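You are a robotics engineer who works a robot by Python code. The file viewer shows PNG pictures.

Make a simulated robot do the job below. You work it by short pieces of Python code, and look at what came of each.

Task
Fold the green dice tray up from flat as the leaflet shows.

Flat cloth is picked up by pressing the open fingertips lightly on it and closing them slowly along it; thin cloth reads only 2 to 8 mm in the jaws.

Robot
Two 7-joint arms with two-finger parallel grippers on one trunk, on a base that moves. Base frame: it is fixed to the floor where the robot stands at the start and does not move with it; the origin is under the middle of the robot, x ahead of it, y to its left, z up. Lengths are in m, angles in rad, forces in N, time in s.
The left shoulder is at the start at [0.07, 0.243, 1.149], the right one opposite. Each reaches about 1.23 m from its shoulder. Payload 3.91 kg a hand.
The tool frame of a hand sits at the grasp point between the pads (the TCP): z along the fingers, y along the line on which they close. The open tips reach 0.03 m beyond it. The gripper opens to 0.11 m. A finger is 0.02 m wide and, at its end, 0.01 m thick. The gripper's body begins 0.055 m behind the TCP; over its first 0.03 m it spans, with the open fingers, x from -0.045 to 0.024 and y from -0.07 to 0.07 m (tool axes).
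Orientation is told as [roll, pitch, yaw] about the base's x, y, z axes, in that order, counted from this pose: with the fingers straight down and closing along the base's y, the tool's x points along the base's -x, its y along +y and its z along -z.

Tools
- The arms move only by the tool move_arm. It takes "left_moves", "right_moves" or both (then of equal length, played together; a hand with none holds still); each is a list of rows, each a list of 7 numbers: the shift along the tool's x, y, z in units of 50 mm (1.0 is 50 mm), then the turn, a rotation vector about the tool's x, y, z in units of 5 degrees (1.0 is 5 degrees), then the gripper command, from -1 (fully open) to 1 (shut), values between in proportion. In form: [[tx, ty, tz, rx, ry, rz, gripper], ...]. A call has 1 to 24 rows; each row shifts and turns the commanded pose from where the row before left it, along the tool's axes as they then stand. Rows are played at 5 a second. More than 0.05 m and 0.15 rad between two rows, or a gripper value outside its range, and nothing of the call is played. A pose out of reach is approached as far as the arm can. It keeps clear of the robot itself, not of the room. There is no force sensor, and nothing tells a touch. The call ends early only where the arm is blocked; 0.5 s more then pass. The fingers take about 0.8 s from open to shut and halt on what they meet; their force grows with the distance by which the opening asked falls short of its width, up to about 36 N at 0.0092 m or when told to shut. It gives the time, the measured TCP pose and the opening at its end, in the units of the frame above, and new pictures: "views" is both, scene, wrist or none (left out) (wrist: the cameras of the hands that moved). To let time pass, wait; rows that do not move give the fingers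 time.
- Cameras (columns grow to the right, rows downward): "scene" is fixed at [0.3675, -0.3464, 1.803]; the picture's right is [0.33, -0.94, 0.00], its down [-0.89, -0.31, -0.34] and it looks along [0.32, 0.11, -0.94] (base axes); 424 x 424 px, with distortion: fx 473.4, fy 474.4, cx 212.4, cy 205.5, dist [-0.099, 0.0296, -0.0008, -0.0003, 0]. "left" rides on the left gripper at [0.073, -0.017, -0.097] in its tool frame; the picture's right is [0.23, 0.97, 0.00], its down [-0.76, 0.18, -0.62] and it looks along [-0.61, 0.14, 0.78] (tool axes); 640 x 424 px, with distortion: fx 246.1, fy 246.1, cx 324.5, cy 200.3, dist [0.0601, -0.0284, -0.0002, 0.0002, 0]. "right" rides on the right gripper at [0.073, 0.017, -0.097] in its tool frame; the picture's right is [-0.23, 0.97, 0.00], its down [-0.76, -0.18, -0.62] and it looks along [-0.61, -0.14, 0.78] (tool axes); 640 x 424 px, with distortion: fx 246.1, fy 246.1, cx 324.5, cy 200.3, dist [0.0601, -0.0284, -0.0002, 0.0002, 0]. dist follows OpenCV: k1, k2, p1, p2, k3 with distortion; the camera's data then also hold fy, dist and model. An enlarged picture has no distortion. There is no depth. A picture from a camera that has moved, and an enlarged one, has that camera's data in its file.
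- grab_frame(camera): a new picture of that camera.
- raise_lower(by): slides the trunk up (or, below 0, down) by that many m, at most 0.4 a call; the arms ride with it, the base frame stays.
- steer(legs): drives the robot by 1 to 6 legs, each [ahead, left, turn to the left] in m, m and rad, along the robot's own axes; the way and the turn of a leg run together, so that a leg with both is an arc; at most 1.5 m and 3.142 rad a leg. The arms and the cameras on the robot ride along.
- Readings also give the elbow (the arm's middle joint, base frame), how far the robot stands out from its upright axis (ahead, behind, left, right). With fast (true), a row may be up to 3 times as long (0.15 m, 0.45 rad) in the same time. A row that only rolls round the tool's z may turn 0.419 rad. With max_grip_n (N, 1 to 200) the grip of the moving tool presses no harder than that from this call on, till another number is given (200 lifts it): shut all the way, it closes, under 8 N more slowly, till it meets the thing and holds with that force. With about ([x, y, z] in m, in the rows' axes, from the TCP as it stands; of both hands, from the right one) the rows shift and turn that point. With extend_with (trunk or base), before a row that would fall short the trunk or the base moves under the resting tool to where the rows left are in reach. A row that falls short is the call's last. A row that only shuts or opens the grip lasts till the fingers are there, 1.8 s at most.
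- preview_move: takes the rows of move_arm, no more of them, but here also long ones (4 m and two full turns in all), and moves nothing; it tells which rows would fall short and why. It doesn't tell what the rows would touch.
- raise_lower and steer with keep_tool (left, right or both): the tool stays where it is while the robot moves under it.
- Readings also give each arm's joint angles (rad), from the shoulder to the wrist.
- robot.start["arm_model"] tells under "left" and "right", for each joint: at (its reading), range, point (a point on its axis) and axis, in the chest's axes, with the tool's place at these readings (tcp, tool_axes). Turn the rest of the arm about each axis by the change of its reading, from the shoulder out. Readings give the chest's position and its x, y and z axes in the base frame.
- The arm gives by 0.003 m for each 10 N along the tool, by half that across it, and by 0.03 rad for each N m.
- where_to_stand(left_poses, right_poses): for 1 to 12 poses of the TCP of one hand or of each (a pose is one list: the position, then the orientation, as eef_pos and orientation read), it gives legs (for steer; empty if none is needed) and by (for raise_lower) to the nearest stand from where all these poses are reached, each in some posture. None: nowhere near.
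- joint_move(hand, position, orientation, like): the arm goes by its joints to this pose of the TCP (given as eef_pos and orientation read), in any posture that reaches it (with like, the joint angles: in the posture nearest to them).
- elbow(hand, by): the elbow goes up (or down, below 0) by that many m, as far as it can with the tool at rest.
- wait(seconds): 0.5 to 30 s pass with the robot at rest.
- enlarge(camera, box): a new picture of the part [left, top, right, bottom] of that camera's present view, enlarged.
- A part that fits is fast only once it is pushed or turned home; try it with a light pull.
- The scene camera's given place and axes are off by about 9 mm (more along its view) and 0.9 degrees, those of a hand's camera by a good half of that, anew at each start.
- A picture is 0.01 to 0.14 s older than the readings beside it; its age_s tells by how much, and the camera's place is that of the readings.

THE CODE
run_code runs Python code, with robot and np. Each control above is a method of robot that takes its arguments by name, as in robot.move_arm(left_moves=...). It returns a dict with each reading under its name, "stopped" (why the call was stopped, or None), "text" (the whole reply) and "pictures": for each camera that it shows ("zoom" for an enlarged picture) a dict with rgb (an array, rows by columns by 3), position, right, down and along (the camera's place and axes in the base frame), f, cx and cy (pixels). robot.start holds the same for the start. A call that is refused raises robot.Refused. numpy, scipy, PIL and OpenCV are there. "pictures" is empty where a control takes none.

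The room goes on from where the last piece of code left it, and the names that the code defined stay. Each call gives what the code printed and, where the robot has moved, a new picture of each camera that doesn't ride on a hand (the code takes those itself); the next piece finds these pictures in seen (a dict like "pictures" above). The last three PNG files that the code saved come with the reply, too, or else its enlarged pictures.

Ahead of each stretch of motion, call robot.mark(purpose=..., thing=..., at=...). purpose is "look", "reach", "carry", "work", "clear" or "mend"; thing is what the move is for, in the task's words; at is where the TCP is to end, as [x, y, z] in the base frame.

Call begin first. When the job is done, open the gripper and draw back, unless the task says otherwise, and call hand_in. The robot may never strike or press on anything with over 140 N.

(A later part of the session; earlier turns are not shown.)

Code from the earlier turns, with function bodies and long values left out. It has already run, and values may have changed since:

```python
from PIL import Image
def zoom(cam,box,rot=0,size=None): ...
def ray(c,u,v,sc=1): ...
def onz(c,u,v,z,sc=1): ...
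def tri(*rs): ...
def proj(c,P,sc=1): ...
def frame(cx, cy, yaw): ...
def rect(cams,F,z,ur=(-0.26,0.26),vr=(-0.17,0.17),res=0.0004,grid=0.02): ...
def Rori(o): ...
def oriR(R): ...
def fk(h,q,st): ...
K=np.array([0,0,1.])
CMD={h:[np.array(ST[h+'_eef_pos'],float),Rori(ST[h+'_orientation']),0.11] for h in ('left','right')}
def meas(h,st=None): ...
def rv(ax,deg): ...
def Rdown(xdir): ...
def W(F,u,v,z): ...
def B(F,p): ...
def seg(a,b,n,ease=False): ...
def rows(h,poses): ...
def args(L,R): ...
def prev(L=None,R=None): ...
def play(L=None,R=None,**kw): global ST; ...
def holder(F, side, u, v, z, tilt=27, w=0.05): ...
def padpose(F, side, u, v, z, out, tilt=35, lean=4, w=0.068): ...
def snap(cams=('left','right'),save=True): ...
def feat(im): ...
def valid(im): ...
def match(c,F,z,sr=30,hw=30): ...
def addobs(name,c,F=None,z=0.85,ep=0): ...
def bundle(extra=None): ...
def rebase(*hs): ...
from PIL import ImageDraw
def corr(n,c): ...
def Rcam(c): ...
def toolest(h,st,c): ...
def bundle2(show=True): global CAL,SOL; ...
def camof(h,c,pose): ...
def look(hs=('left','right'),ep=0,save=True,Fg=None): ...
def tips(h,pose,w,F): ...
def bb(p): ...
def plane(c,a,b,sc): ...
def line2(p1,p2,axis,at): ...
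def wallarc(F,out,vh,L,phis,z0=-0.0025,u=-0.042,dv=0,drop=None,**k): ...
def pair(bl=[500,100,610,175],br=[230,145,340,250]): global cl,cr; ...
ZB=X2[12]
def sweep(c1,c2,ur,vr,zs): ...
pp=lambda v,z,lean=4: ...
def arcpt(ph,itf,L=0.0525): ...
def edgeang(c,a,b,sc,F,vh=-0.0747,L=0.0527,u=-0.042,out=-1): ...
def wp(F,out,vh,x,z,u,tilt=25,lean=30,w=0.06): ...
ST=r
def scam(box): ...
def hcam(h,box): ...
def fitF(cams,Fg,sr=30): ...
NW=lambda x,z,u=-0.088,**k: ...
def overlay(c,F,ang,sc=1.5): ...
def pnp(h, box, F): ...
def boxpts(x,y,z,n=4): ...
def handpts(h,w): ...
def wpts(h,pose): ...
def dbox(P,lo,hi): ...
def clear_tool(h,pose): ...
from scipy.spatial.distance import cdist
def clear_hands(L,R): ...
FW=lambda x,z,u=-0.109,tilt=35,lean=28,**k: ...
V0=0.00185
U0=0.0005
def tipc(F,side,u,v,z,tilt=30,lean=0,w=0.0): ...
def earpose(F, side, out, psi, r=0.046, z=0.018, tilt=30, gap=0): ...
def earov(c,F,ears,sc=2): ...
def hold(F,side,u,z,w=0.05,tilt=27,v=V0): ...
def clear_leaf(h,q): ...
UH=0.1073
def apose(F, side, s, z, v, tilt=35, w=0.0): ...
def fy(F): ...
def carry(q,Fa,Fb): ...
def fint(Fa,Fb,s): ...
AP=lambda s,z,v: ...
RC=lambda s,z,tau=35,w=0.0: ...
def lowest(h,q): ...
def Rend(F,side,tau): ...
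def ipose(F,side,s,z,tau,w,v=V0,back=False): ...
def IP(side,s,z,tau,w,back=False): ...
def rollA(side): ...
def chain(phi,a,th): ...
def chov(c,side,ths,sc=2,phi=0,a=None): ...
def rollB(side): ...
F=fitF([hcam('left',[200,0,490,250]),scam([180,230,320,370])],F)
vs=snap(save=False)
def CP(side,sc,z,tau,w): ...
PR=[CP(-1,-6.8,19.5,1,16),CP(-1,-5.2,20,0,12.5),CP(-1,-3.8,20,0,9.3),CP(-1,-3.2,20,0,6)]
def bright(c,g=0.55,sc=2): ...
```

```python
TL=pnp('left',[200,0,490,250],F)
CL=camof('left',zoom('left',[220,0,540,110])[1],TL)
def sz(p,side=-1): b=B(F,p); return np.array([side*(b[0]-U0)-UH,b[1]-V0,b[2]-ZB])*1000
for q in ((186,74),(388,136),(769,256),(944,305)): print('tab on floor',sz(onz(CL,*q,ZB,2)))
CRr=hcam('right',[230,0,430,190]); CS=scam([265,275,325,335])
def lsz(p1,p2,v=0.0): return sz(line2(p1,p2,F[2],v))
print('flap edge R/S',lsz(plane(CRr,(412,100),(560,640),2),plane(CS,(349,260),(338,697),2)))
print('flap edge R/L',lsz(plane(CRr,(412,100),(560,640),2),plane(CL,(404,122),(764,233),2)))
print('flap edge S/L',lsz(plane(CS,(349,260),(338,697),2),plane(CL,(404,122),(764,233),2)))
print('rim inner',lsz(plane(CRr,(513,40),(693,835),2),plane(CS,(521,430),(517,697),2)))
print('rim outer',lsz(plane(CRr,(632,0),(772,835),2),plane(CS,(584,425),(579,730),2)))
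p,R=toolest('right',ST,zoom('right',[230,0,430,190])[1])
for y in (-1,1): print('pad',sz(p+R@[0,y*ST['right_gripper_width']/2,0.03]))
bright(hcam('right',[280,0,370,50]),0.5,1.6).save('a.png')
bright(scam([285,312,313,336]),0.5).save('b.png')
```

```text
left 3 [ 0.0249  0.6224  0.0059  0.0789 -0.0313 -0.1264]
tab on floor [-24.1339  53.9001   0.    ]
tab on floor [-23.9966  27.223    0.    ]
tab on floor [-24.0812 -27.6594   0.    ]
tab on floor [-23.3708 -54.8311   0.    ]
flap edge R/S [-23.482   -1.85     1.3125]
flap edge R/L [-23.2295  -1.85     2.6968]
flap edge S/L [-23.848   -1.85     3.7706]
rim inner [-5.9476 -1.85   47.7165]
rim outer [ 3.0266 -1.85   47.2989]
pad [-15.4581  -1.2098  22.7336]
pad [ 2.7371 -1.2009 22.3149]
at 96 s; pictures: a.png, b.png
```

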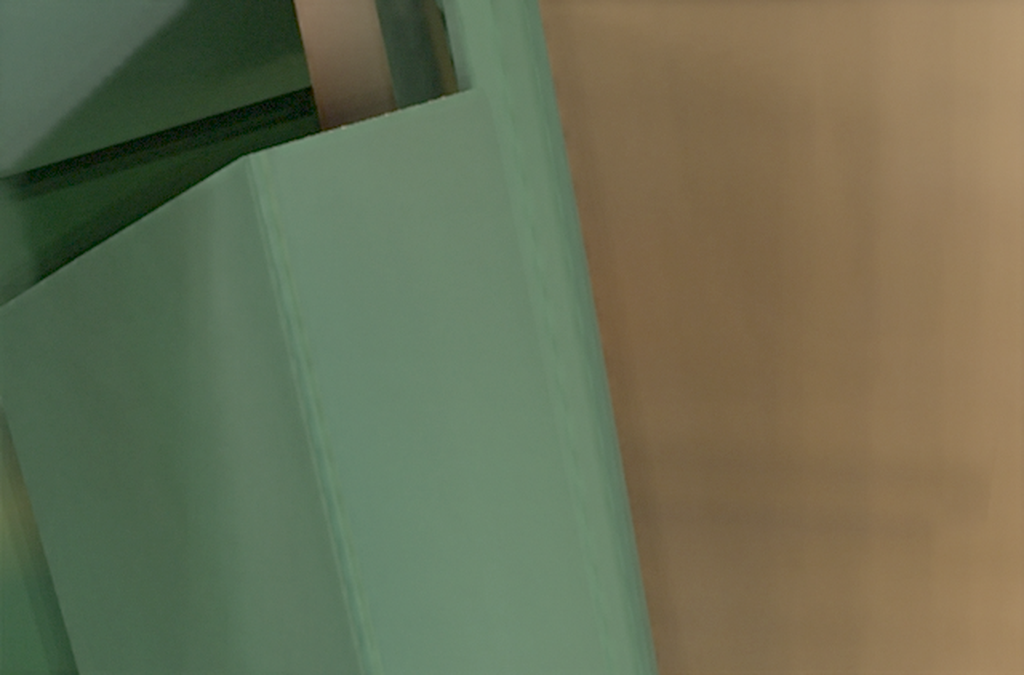

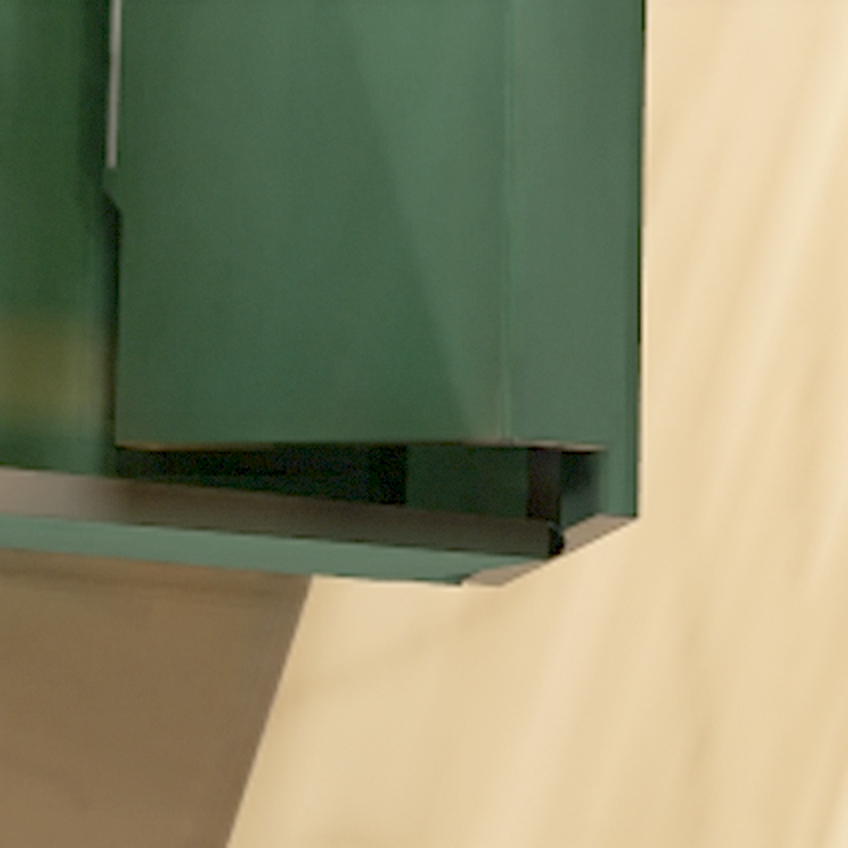

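```python
PR=[CP(-1,-8.3,20,0,22),CP(-1,-10.2,15,-0.5,25.5),CP(-1,-12,10,-1,29),CP(-1,-12,7.5,-1.5,29),CP(-1,-12,7.5,-1.5,29)]
print([clear_hands(CMD['left'],q)[0] for q in PR])
robot.mark(purpose='mend',thing='green dice tray: pinch lower on the right flap',at=[float(x) for x in PR[-1][0]])
play(None,PR)
bright(hcam('left',[220,0,540,110]),sc=1.5).save('a.png')
p,R=meas('right'); print([sz(p+R@[0,y*ST['right_gripper_width']/2,0.03]) for y in (-1,1)])
```

```text
[21, 18, 16, 16, 16]
t 97.3 stopped None
left meas [ 0.5433 -0.338   0.8741] err mm [ 0.263  -0.8394  4.9145] rot deg [-0.3705 -0.3541 -0.1379] w 0.0498 q [1.047, 0.086, -1.562, 1.791, -2.272, 1.194, 0.382]
right meas [ 0.573  -0.4544  0.8821] err mm [ 1.7002 -0.497   1.8153] rot deg [0.0109 0.2387 0.063 ] w 0.0297 q [0.738, 1.328, -1.107, 2.112, -1.941, 1.382, 0.538]
[array([-25.9979,   1.3959,   9.323 ]), array([ 3.6928,  1.4316, 10.0654])]
at 97 s; pictures: scene, a.png
```

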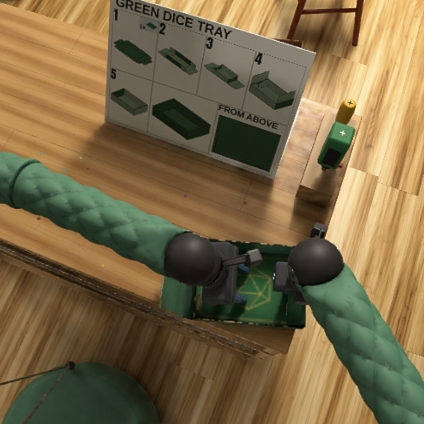

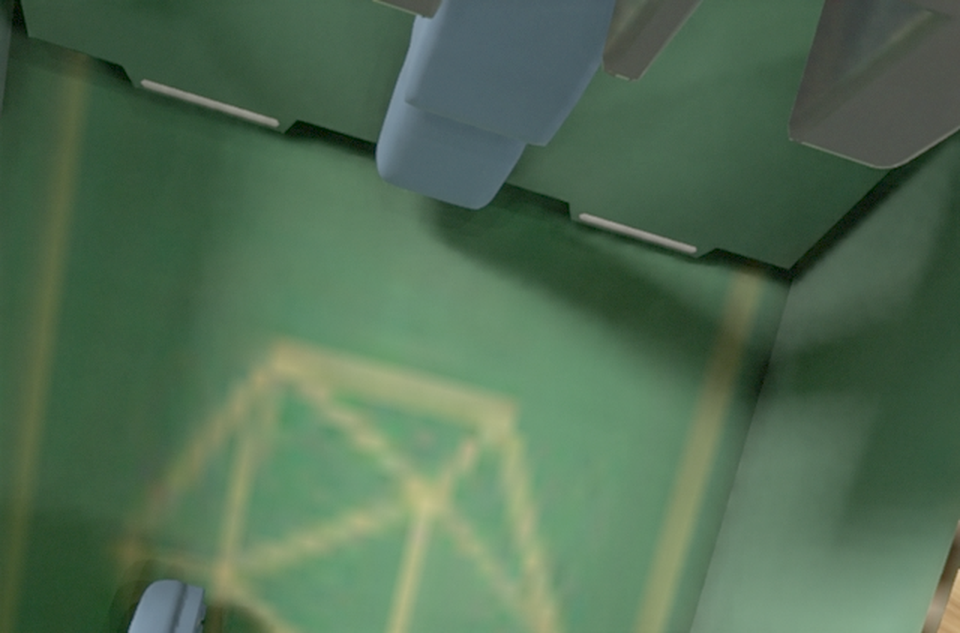

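```python
PR=[CP(-1,-10.3,8.5,-1,25),CP(-1,-8.5,9.7,0,20.5),CP(-1,-6.5,11,1,15),CP(-1,-4.5,11.7,1,9),CP(-1,-3.0,12,0.5,0),CP(-1,-3.0,12,0.5,0)]
robot.mark(purpose='work',thing='green dice tray: press the right flap tabs into the slots',at=[float(x) for x in PR[-1][0]])
play(None,PR)
bright(hcam('left',[220,0,540,110]),sc=1.5).save('a.png')
bright(hcam('right',[230,0,430,190]),sc=1.5).save('b.png')
bright(scam([265,275,325,335])).save('c.png')
p,R=meas('right'); print([sz(p+R@[0,y*ST['right_gripper_width']/2,0.03]) for y in (-1,1)])
```

```text
t 98.9 stopped None
left meas [ 0.5431 -0.338   0.8741] err mm [ 0.063  -0.8394  4.9145] rot deg [-0.3952 -0.2548 -0.3049] w 0.0498 q [1.045, 0.086, -1.562, 1.791, -2.272, 1.194, 0.38]
right meas [ 0.5737 -0.4638  0.886 ] err mm [ 0.006  -0.1342  1.5857] rot deg [-0.1654  0.0186 -0.1087] w 0.0084 q [0.735, 1.347, -1.096, 2.096, -1.895, 1.356, 0.501]
[array([-6.9864, -0.0478, 13.6103]), array([ 1.4135, -0.0638, 13.5599])]
at 99 s; pictures: scene, a.png, b.png, c.png
```

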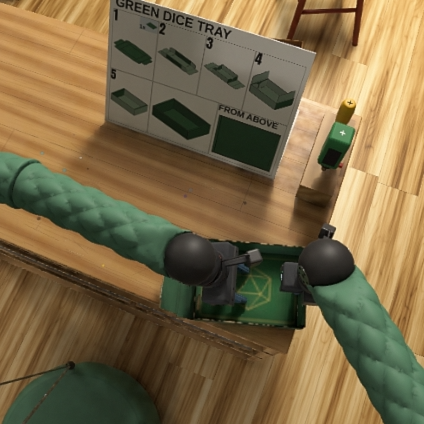

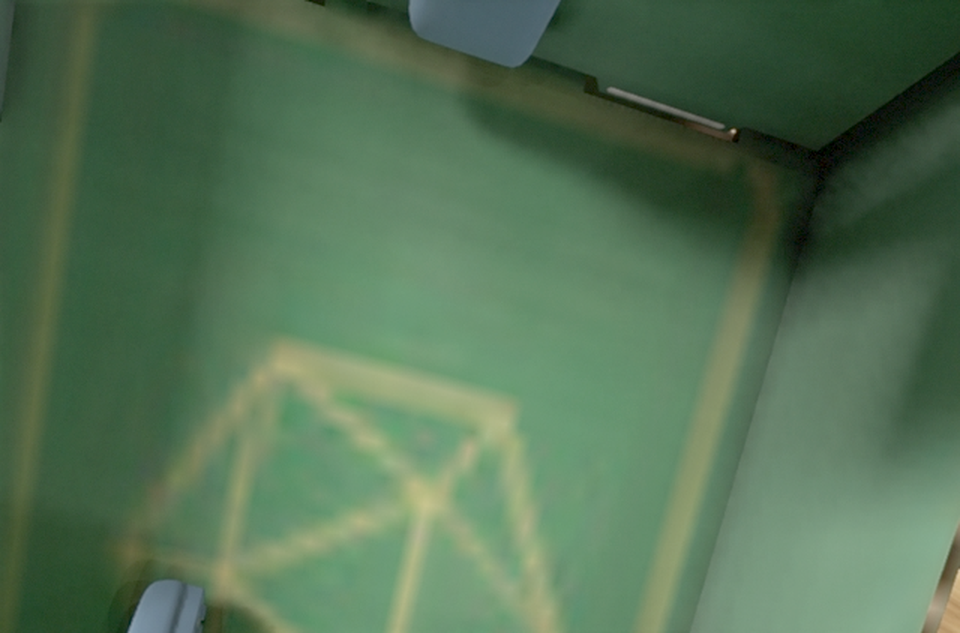

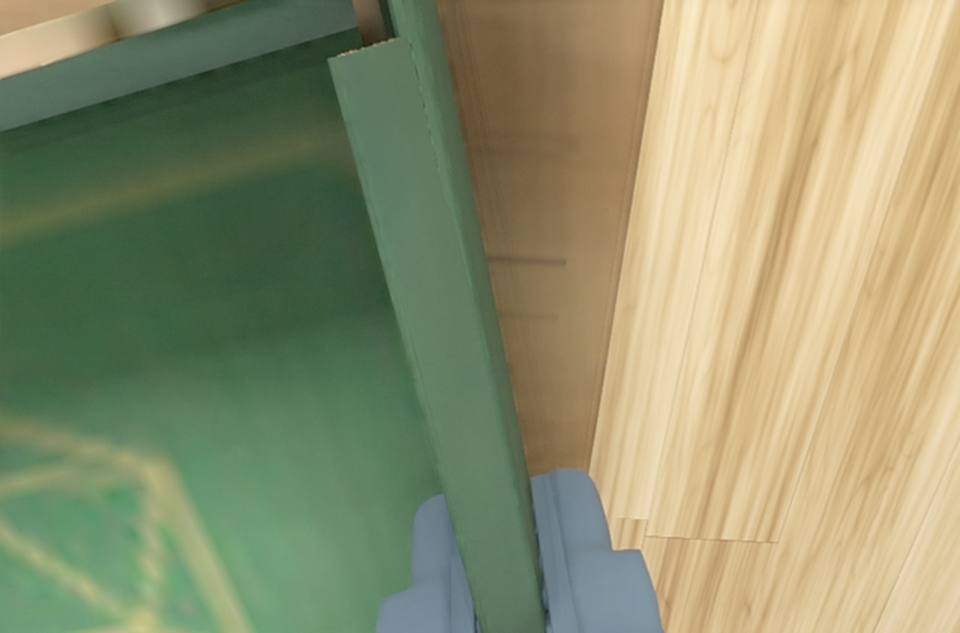

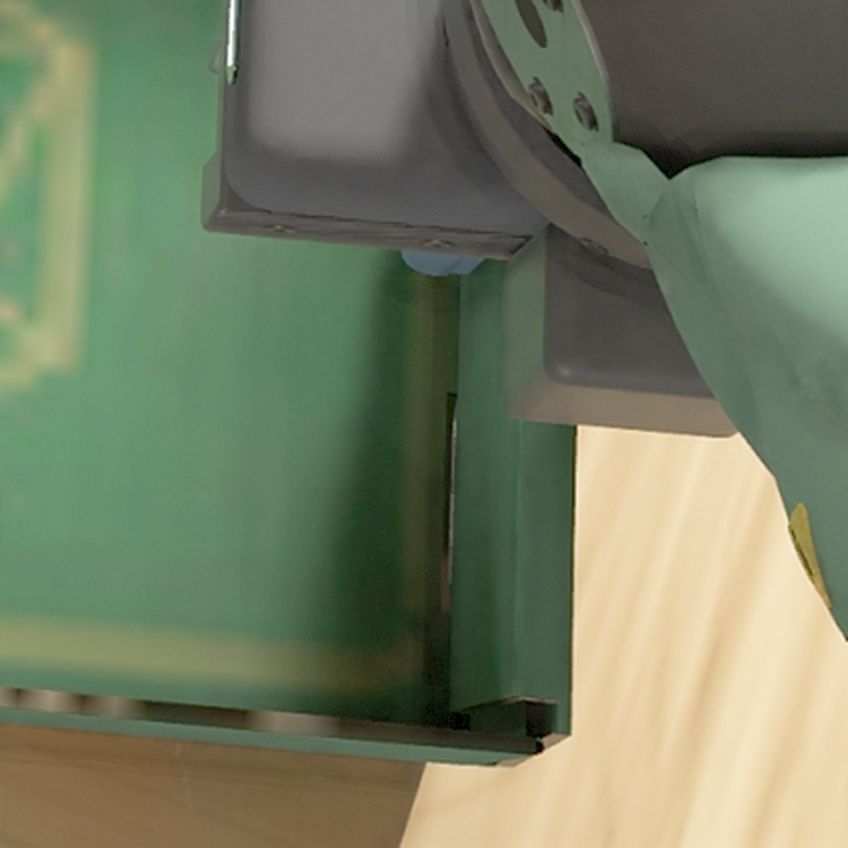

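```python
c1=camof('left',zoom('left',[400,0,506,70])[1],TL); bright(c1,0.45,2).save('a.png')
c2=scam([292,288,316,326]); bright(c2,0.45,2).save('b.png')
```

```text
at 99 s; pictures: a.png, b.png
```

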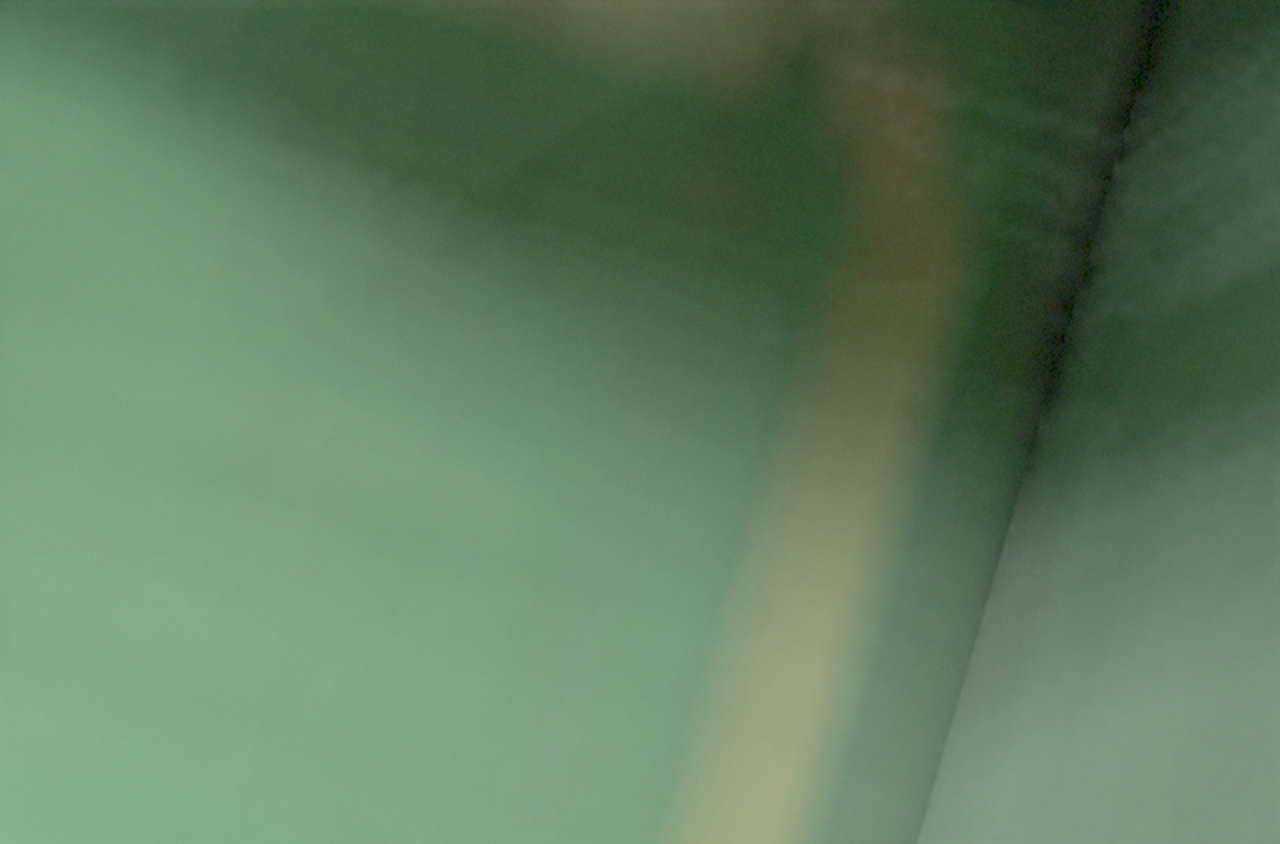

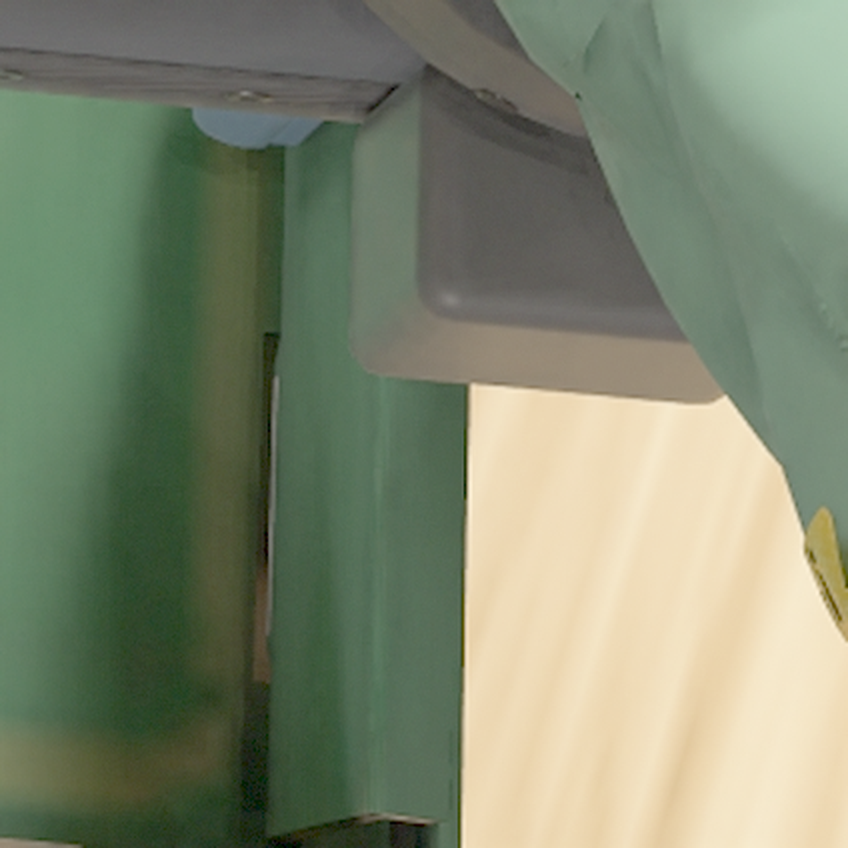

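```python
c1=camof('left',zoom('left',[395,0,515,16])[1],TL); im=bright(c1,0.45,2); d=ImageDraw.Draw(im)
for s,z,col in ((-0.0073,0,'red'),(-0.0073,0.003,'yellow')):
    for x,y in proj(c1,[W(F,U0-(UH+s),V0+v,ZB+z) for v in np.linspace(-0.07,0,15)],2): d.ellipse([x-2,y-2,x+2,y+2],fill=col)
im.save('a.png')
```

```text
at 99 s; pictures: a.png
```

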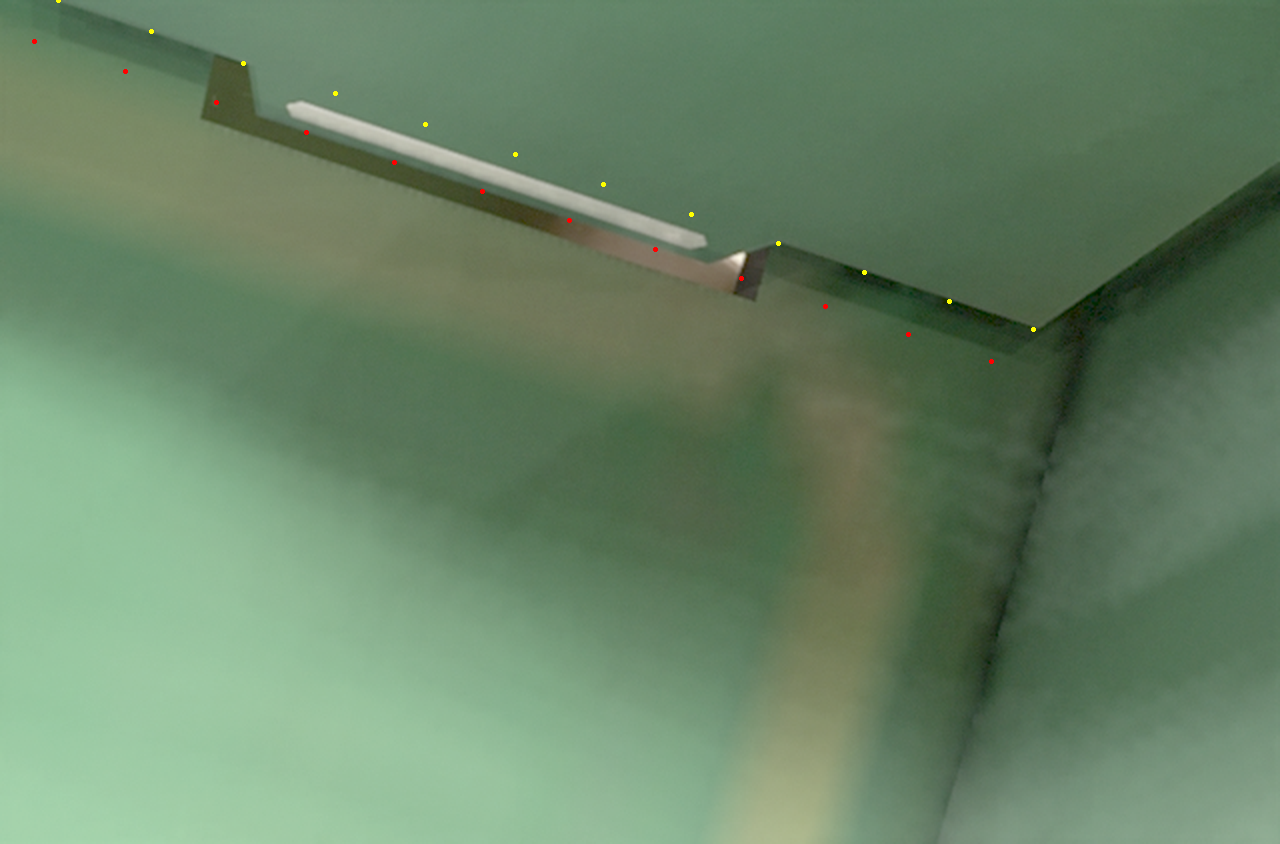

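```python
PR=[CP(-1,-3.0,z,0,0) for z in (12,10.5,8.5,7,7)]
robot.mark(purpose='work',thing='green dice tray: seat the right flap tabs',at=[float(x) for x in PR[-1][0]])
play(None,PR,max_grip_n=12)
def tabview(h,box,side,pose=None):
    c=zoom(h,box)[1]; c=camof(h,c,pose or toolest(h,ST,c)); im=bright(c,0.45,2); d=ImageDraw.Draw(im)
    for s,z,col in ((-0.0073,0,'red'),(-0.0073,0.003,'yellow')):
        for x,y in proj(c,[W(F,U0+side*(UH+s),V0+v,ZB+z) for v in np.linspace(-0.07,0.07,29)],2): d.ellipse([x-2,y-2,x+2,y+2],fill=col)
    return im
tabview('left',[395,0,515,16],-1,TL).save('a.png')
bright(hcam('right',[230,0,430,190]),sc=1.5).save('b.png')
```

```text
t 100.0 stopped None
left meas [ 0.543  -0.338   0.8741] err mm [-0.037  -0.8394  4.9145] rot deg [-0.3708 -0.3537 -0.2525] w 0.0498 q [1.045, 0.086, -1.562, 1.791, -2.272, 1.192, 0.379]
right meas [ 0.5755 -0.4636  0.8836] err mm [ 1.8683 -0.1885  4.1846] rot deg [-0.4168  0.016  -0.0511] w 0.0092 q [0.735, 1.342, -1.098, 2.096, -1.913, 1.365, 0.51]
at 100 s; pictures: scene, a.png, b.png
```

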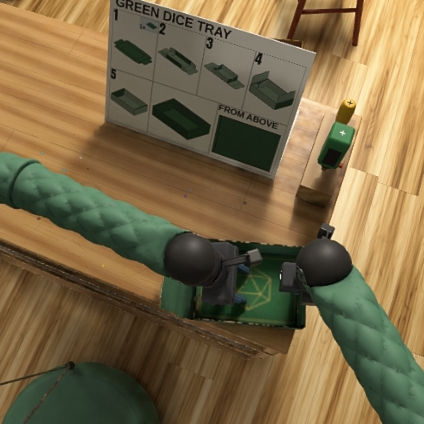

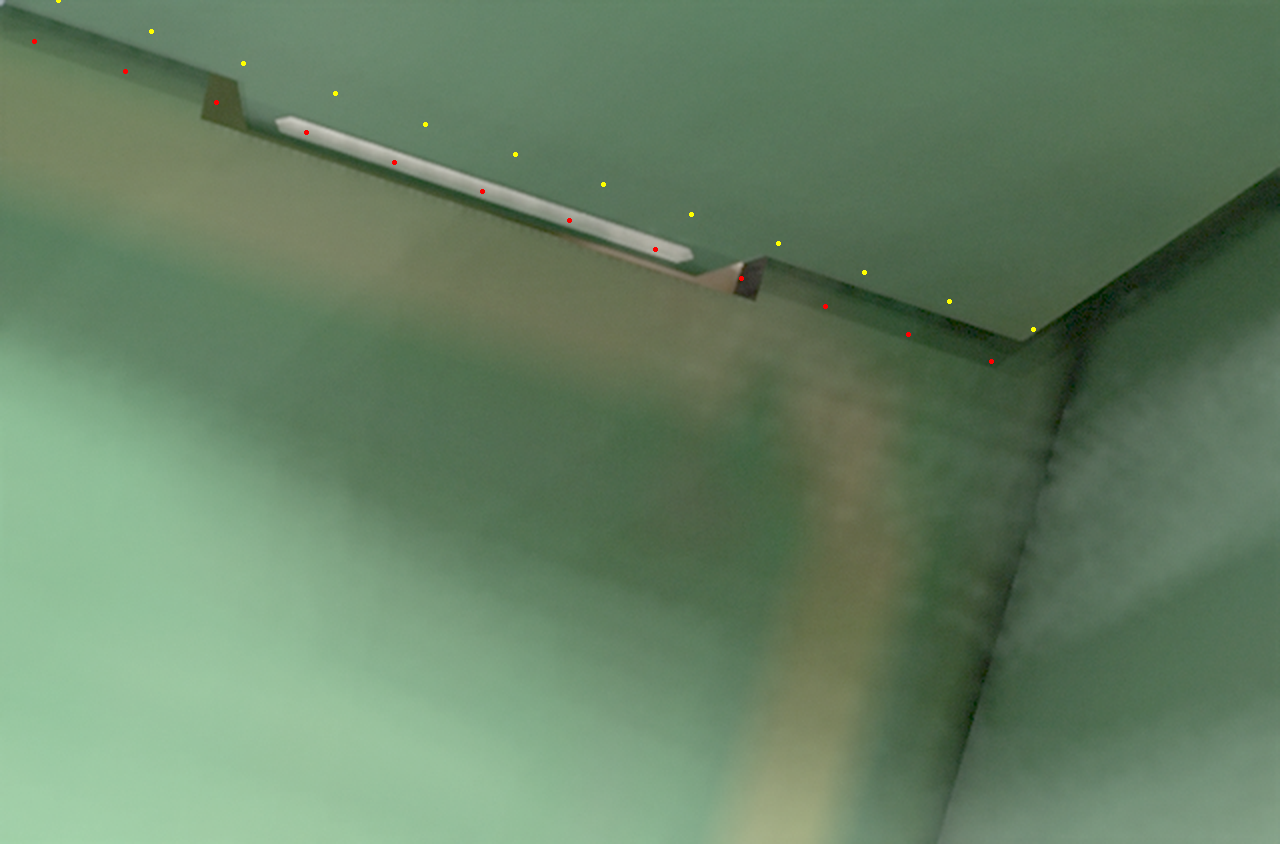

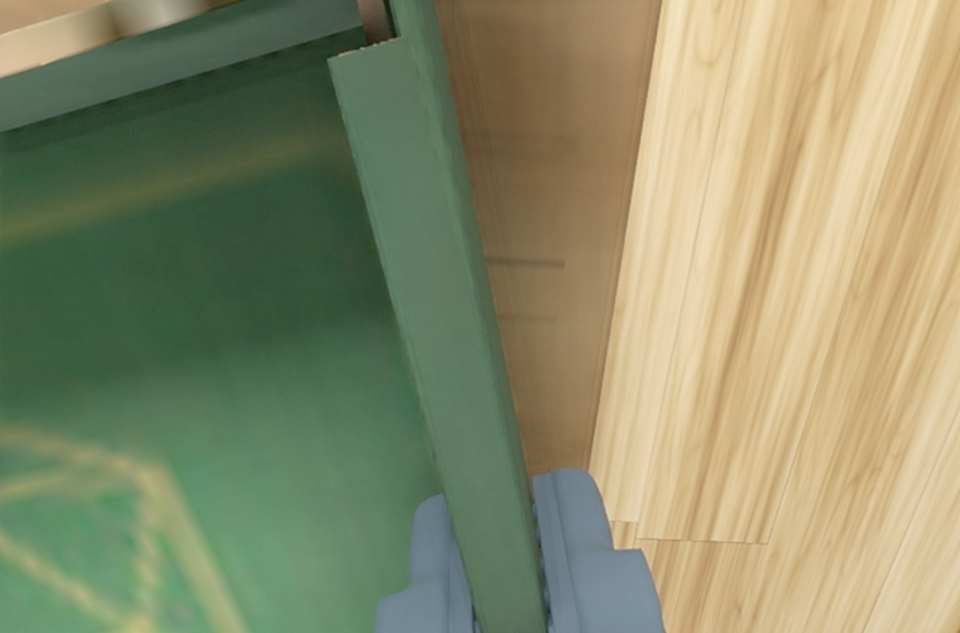

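```python
c1=camof('left',zoom('left',[405,0,500,16])[1],TL); c2=scam([290,292,314,320])
Wd=Image.new('RGB',(1200,1000))
for k,c in enumerate((c1,c2)):
    im=rect([c],F,ZB,(-0.116,-0.086),(-0.075,-0.025),0.00005,0); a=(255*(np.array(im)/255.)**0.45).astype(np.uint8)
    for g in range(0,600,20): a[::25,g]=255
    Wd.paste(Image.fromarray(a),(600*k,0)); b=B(F,c['position']); print(b,(b[0]+0.1)/(b[2]-ZB))
Wd.save('a.png')
```

```text
[0.0038 0.0227 0.9965] 0.6734870600173114
[ 0.0591 -0.1751  1.8124] 0.1640510568170768
at 100 s; pictures: a.png
```

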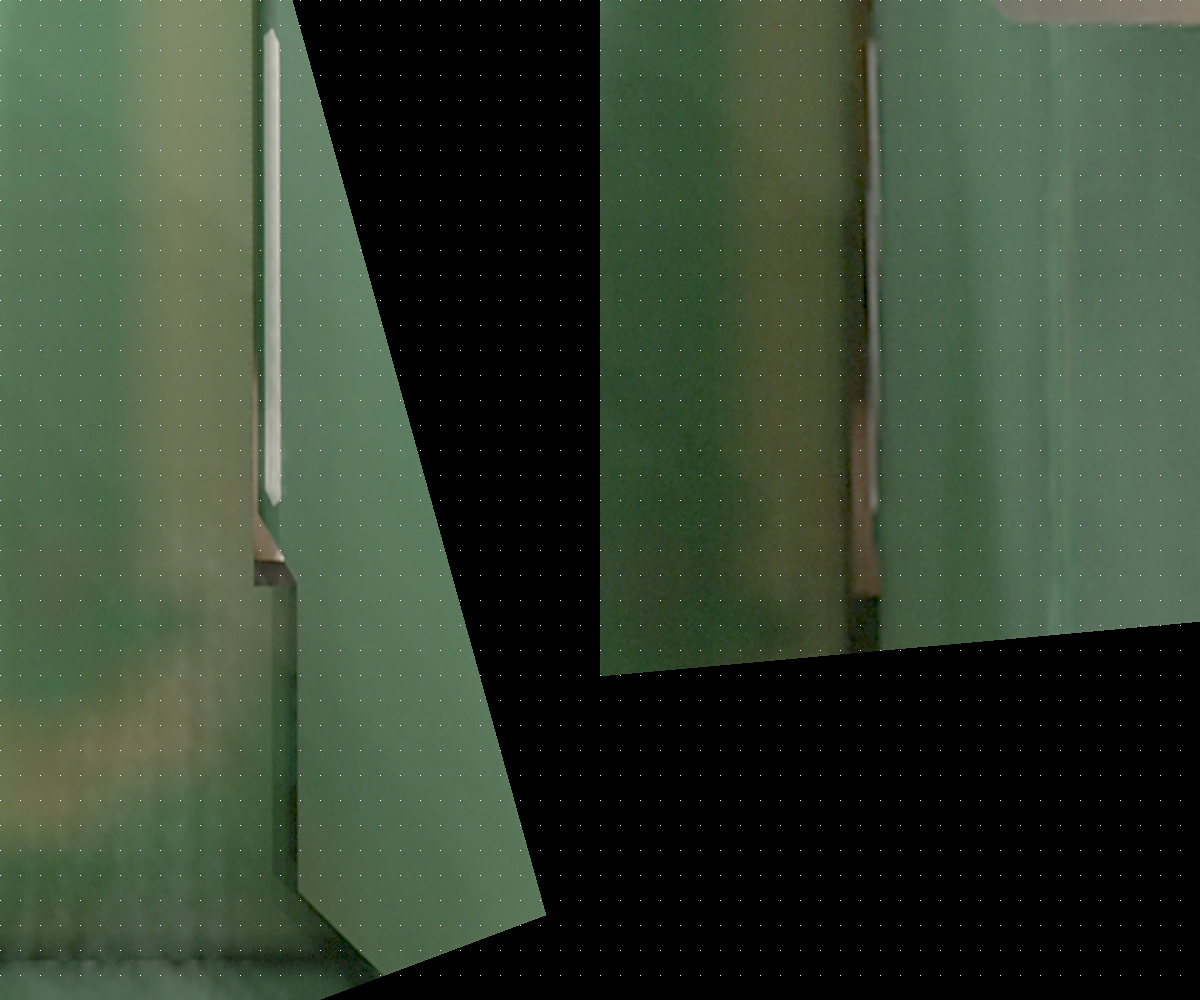

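```python
PR=[CP(-1,-3.0,8.5,0,12.5),CP(-1,-3.0,10,0,17),CP(-1,-3.0,10,0,17)]
robot.mark(purpose='clear',thing='green dice tray: right end wall',at=[float(x) for x in PR[-1][0]])
play(None,PR)
tabview('left',[395,0,515,16],-1,TL).save('a.png')
bright(hcam('right',[230,0,430,190]),sc=1.5).save('b.png')
bright(scam([265,275,325,335])).save('c.png')
```

```text
t 100.9 stopped None
left meas [ 0.543  -0.338   0.8741] err mm [-0.037  -0.8394  4.9145] rot deg [-0.3952 -0.2548 -0.3049] w 0.0498 q [1.047, 0.086, -1.562, 1.791, -2.271, 1.194, 0.38]
right meas [ 0.5728 -0.4631  0.8837] err mm [-0.8317  0.3115  1.2846] rot deg [-0.4168  0.016  -0.0511] w 0.0169 q [0.733, 1.344, -1.098, 2.1, -1.913, 1.363, 0.511]
at 101 s; pictures: scene, a.png, b.png, c.png
```

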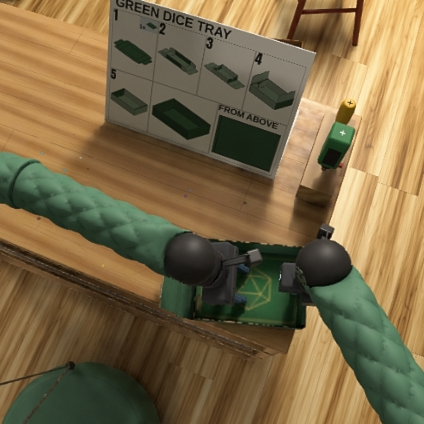

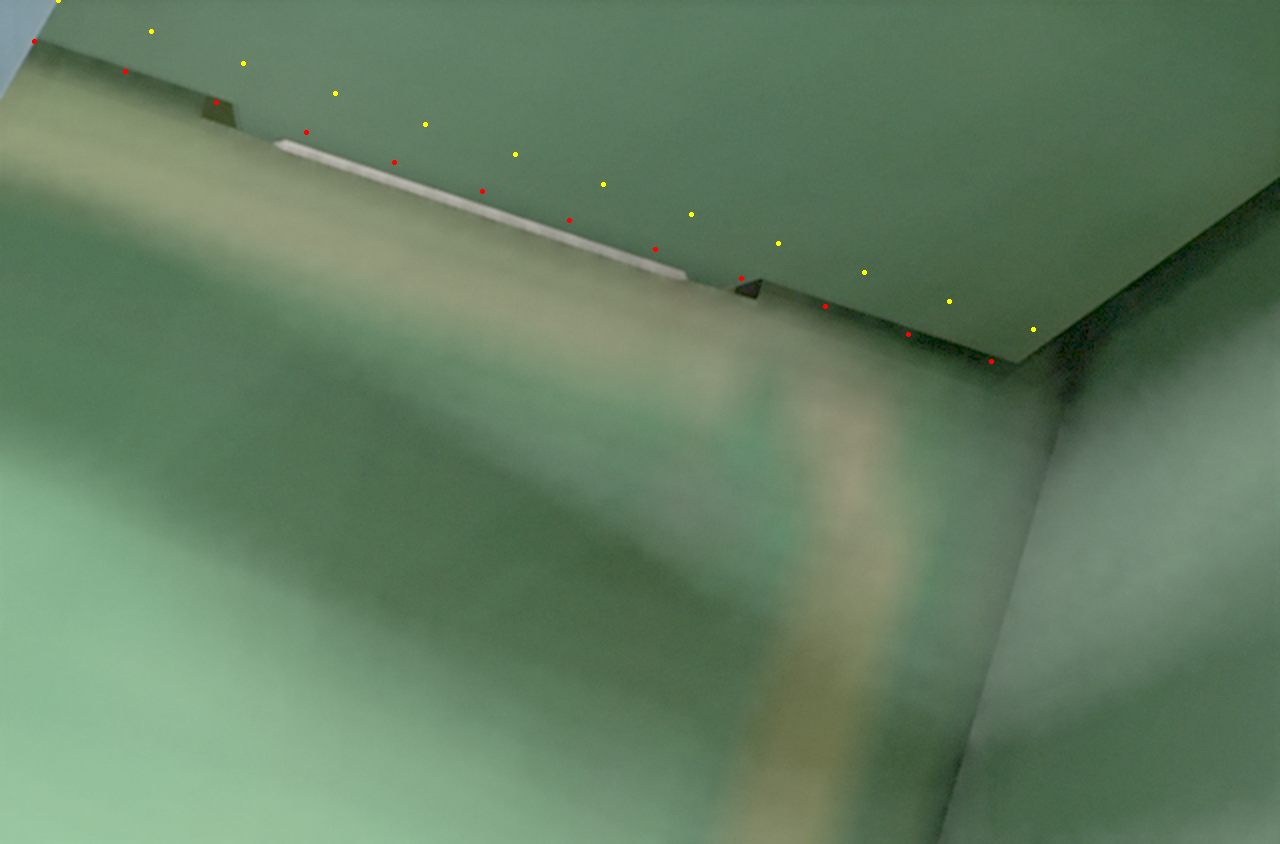

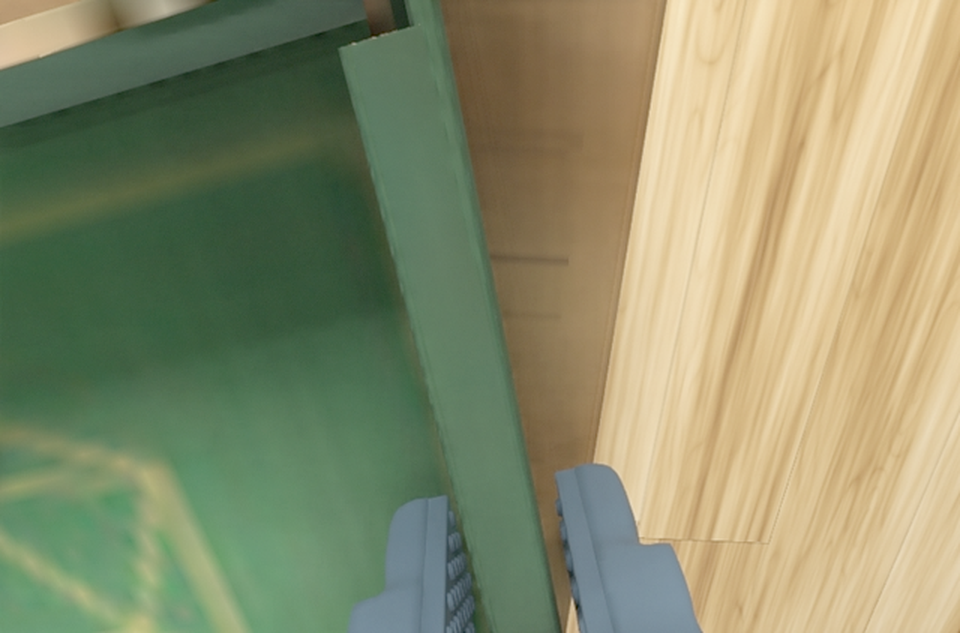

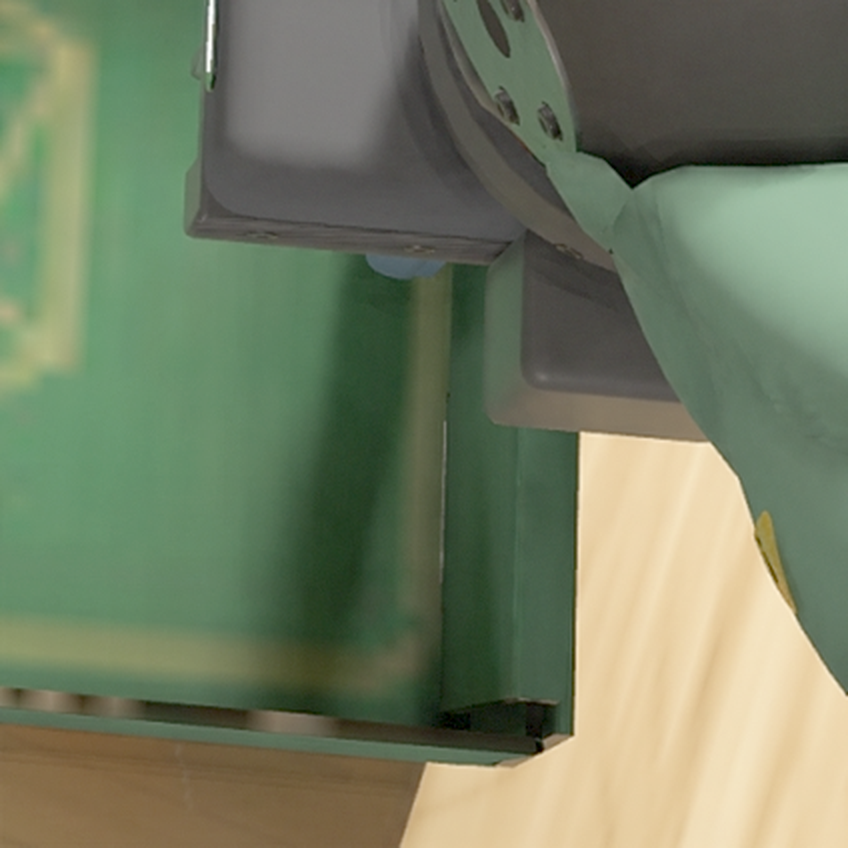

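```python
F=fitF([hcam('left',[200,0,490,250]),scam([180,230,320,370])],F)
cs=scam([145,255,215,325]); im=Image.fromarray(cs['rgb']).resize((848,848),Image.LANCZOS); d=ImageDraw.Draw(im)
for ph in (30,40,50,60):
    a=np.radians(ph)
    for r,hw,col in ((0.1106,0.0703,'red'),(0.0537,0.078,'cyan')):
        q=proj(cs,[W(F,U0+UH+r*np.cos(a),V0+v,ZB+r*np.sin(a)) for v in np.linspace(-hw,hw,15)],2)
        for x,y in q: d.ellipse([x-1.5,y-1.5,x+1.5,y+1.5],fill=col)
        d.text(tuple(q[0]+4),str(ph),fill='yellow')
im.save('a.png')
LC=lambda s,z,tau=35,w=0.0: ipose(F,1,s/1000,z/1000+0.0015,tau,w,back=True)
L0=list(CMD['left'])
PL=[[L0[0]+K*0.012,L0[1],0.05],hold(F,1,0.028,0.034,0.044),hold(F,1,0.045,0.060,0.038)]
e=LC(92,104); m=seg(PL[-1],e,12)
for j,q in enumerate(m): q[0]=q[0]+K*0.024*np.sin(np.pi*(j+1)/12)
PL+=m+[LC(100,84),LC(95,66)]
def clear_end(q,side,ph):
    P=np.vstack(list(wpts('left',q).values())); b=np.array([sz(p,side) for p in P]); a=np.radians(ph)
    c=np.array([[r*np.cos(a),r*np.sin(a)] for r in np.linspace(0,114,39)]+[[-3,z] for z in np.linspace(0,52,14)])
    return round(cdist(b[np.abs(b[:,1])<85][:,[0,2]],c).min())
print([clear_end(q,1,46) for q in PL],[clear_hands(q,CMD['right'])[0] for q in PL],[clear_leaf('left',q) for q in PL])
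print(np.max([np.radians(5*np.linalg.norm(r[3:6])) for r in rows('left',PL)]))
prev(PL+[LC(52,73),LC(-17,84),IP(1,-39,47,16,44),IP(1,-26,8,-1,29),IP(1,-7,10,0,8)],None)
```

```text
n 6 fit [ 0.5468 -0.3633  0.2387] 13.676102613027885 rms mm 0.414447479489548
[20, 42, 56, 45, 34, 30, 35, 44, 42, 35, 26, 18, 16, 20, 26, 19, 20] [29, 38, 52, 69, 87, 103, 120, 137, 151, 166, 181, 196, 213, 229, 246, 254, 250] [193, 210, 229, 237, 245, 254, 261, 269, 275, 281, 286, 290, 294, 297, 297, 289, 279]
0.13130519263556106
every row is in reach
at 101 s; pictures: scene, a.png
```

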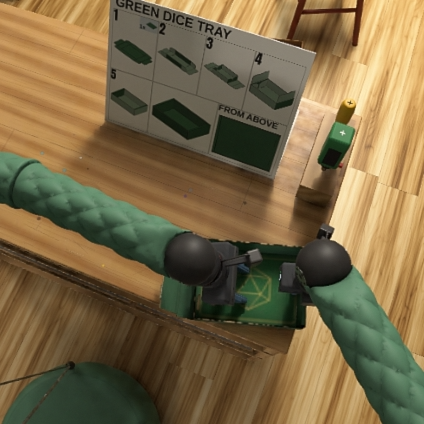

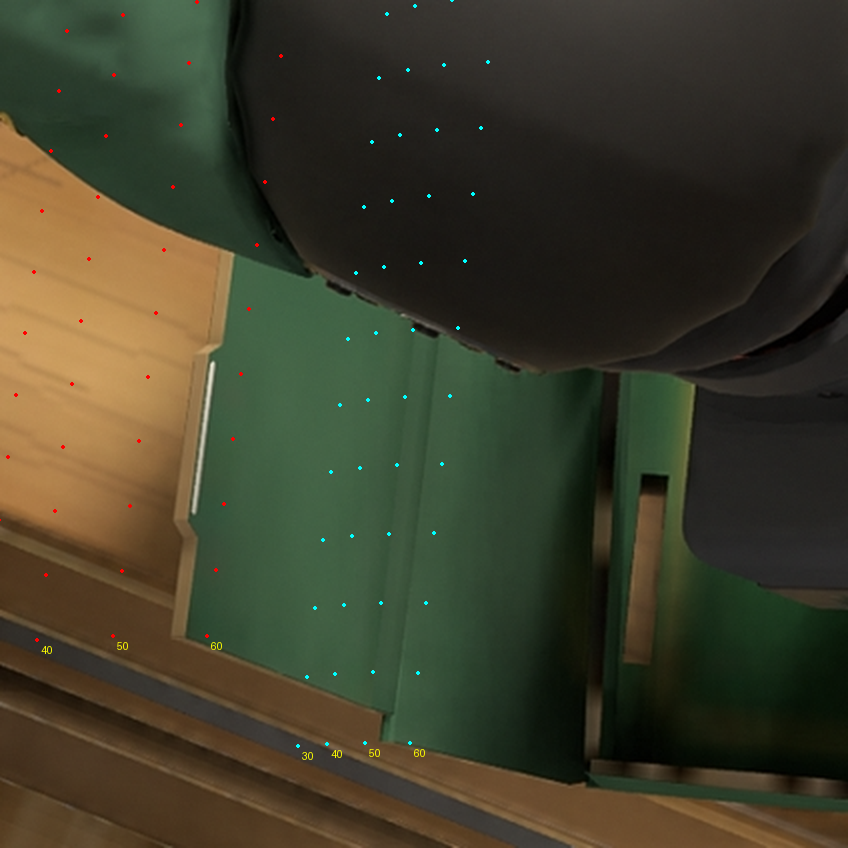

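```python
PL=[[L0[0]+K*0.012,L0[1],0.05],hold(F,1,0.027,0.036,0.044),hold(F,1,0.040,0.066,0.038)]
e=LC(76,118); m=seg(PL[-1],e,12)
for j,q in enumerate(m): q[0]=q[0]+K*0.032*np.sin(np.pi*(j+1)/12)
PL+=m+[LC(82,99),LC(74,82),LC(60,75)]
print([clear_end(q,1,57) for q in PL])
Rg=CP(-1,-2.8,10,0,0)
robot.mark(purpose='reach',thing='green dice tray: hold the right end wall, left flap',at=[float(x) for x in PL[-1][0]])
play(None,[Rg],max_grip_n=20)
play(PL,None,max_grip_n=200)
F=fitF([scam([180,230,320,370])],F)
vs=snap(save=False); Image.fromarray(np.vstack([vs['left']['rgb'],vs['right']['rgb']])).save('c.png')
Image.fromarray(scam([120,200,340,360])['rgb']).resize((848,848),Image.LANCZOS).save('a.png')
```

```text
[20, 45, 64, 54, 47, 46, 50, 48, 42, 35, 26, 21, 19, 23, 27, 19, 15, 7]
t 101.7 stopped None
left meas [ 0.543  -0.338   0.8741] err mm [-0.037  -0.8394  4.9145] rot deg [-0.4383 -0.3183 -0.164 ] w 0.0498 q [1.047, 0.086, -1.562, 1.792, -2.271, 1.194, 0.38]
right meas [ 0.5732 -0.4638  0.8834] err mm [-0.005   0.0992  0.9846] rot deg [-0.2634  0.1126  0.1092] w 0.0089 q [0.733, 1.344, -1.098, 2.098, -1.909, 1.361, 0.51]
t 105.8 stopped None
left meas [ 0.5038 -0.1738  0.9363] err mm [ 0.5333  2.6798 -1.2087] rot deg [-0.1744 -0.0429  0.3041] w 0.0 q [1.365, 0.396, -1.827, 2.192, -2.306, 0.901, -0.897]
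right meas [ 0.5743 -0.4634  0.8833] err mm [1.095  0.4992 0.8846] rot deg [-0.1521  0.1398  0.109 ] w 0.0088 q [0.731, 1.346, -1.098, 2.1, -1.908, 1.36, 0.508]
n 10 fit [ 0.5476 -0.3621  0.2411] 13.813455192038559 rms mm 0.2373127378969975
at 106 s; pictures: scene, c.png, a.png
```

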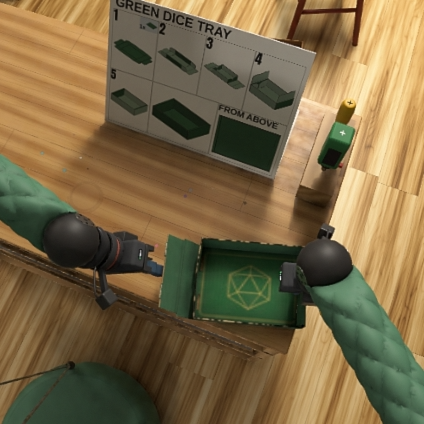

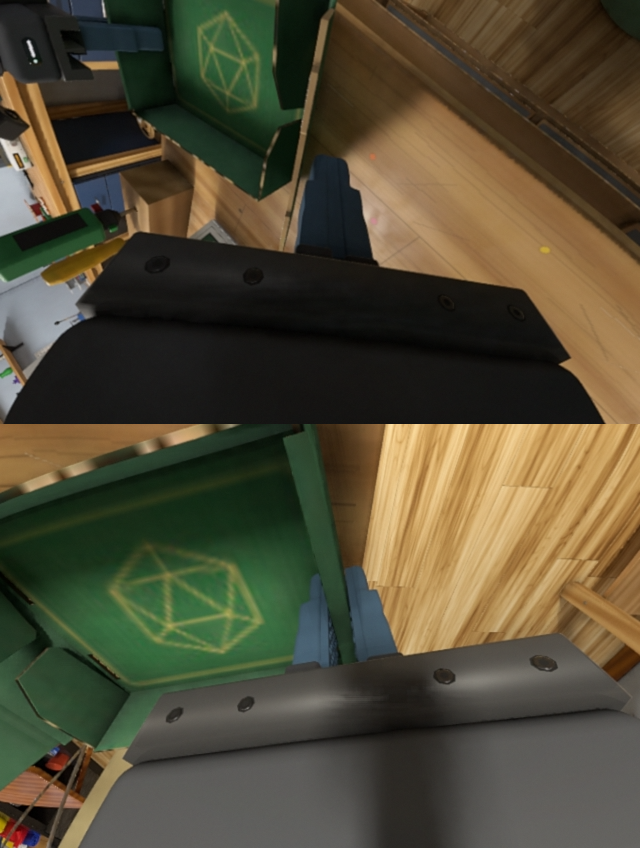

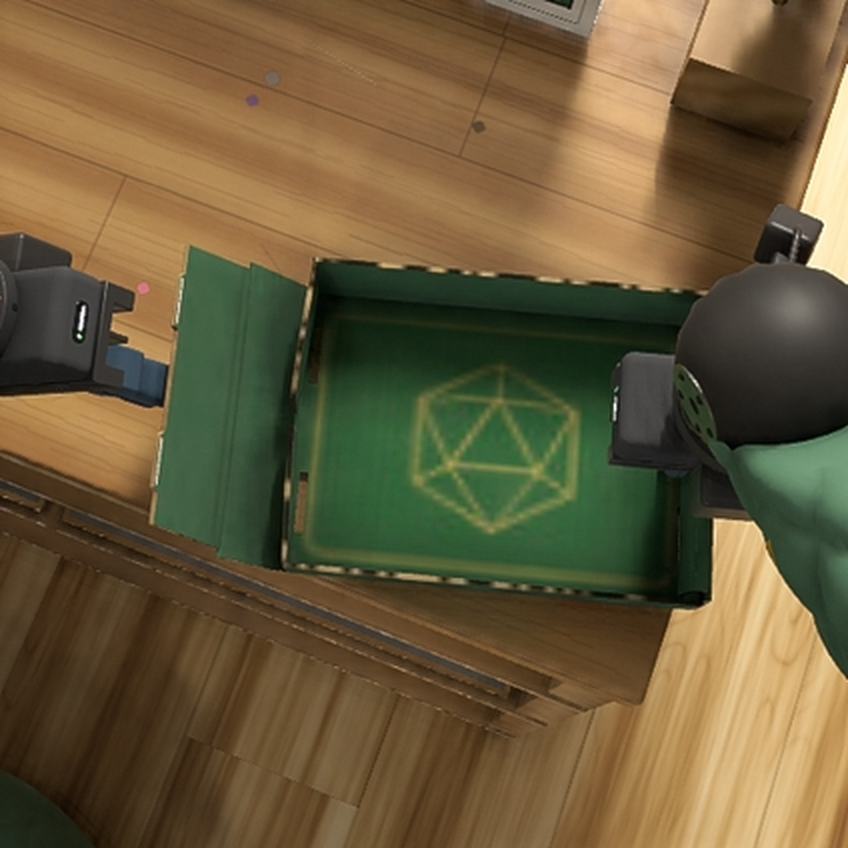

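```python
PL=[LC(48,76),LC(32,81),LC(14,85),LC(-3,87),LC(-14,87.5),LC(-19,87.5)]
robot.mark(purpose='work',thing='green dice tray: left end wall upright',at=[float(x) for x in PL[-1][0]])
play(PL,None)
F=fitF([scam([180,230,320,370])],F)
vs=snap(save=False); Image.fromarray(np.vstack([vs['left']['rgb'],vs['right']['rgb']])).save('c.png')
chov(scam([150,220,260,330]),1,(20,35)).save('a.png')
```

```text
t 107.2 stopped None
left meas [ 0.5219 -0.2514  0.947 ] err mm [-0.5444  0.6873 -3.0087] rot deg [ 0.2844  0.0109 -0.005 ] w 0.0 q [1.384, 0.251, -1.791, 2.066, -2.238, 0.92, -0.894]
right meas [ 0.5745 -0.4643  0.8835] err mm [ 1.295  -0.4008  1.0846] rot deg [ 0.2242  0.2904 -0.0063] w 0.0088 q [0.733, 1.349, -1.094, 2.1, -1.897, 1.36, 0.503]
n 7 fit [ 0.5482 -0.3625  0.2368] 13.565274726503038 rms mm 0.1075753738173049
at 107 s; pictures: scene, c.png, a.png
```

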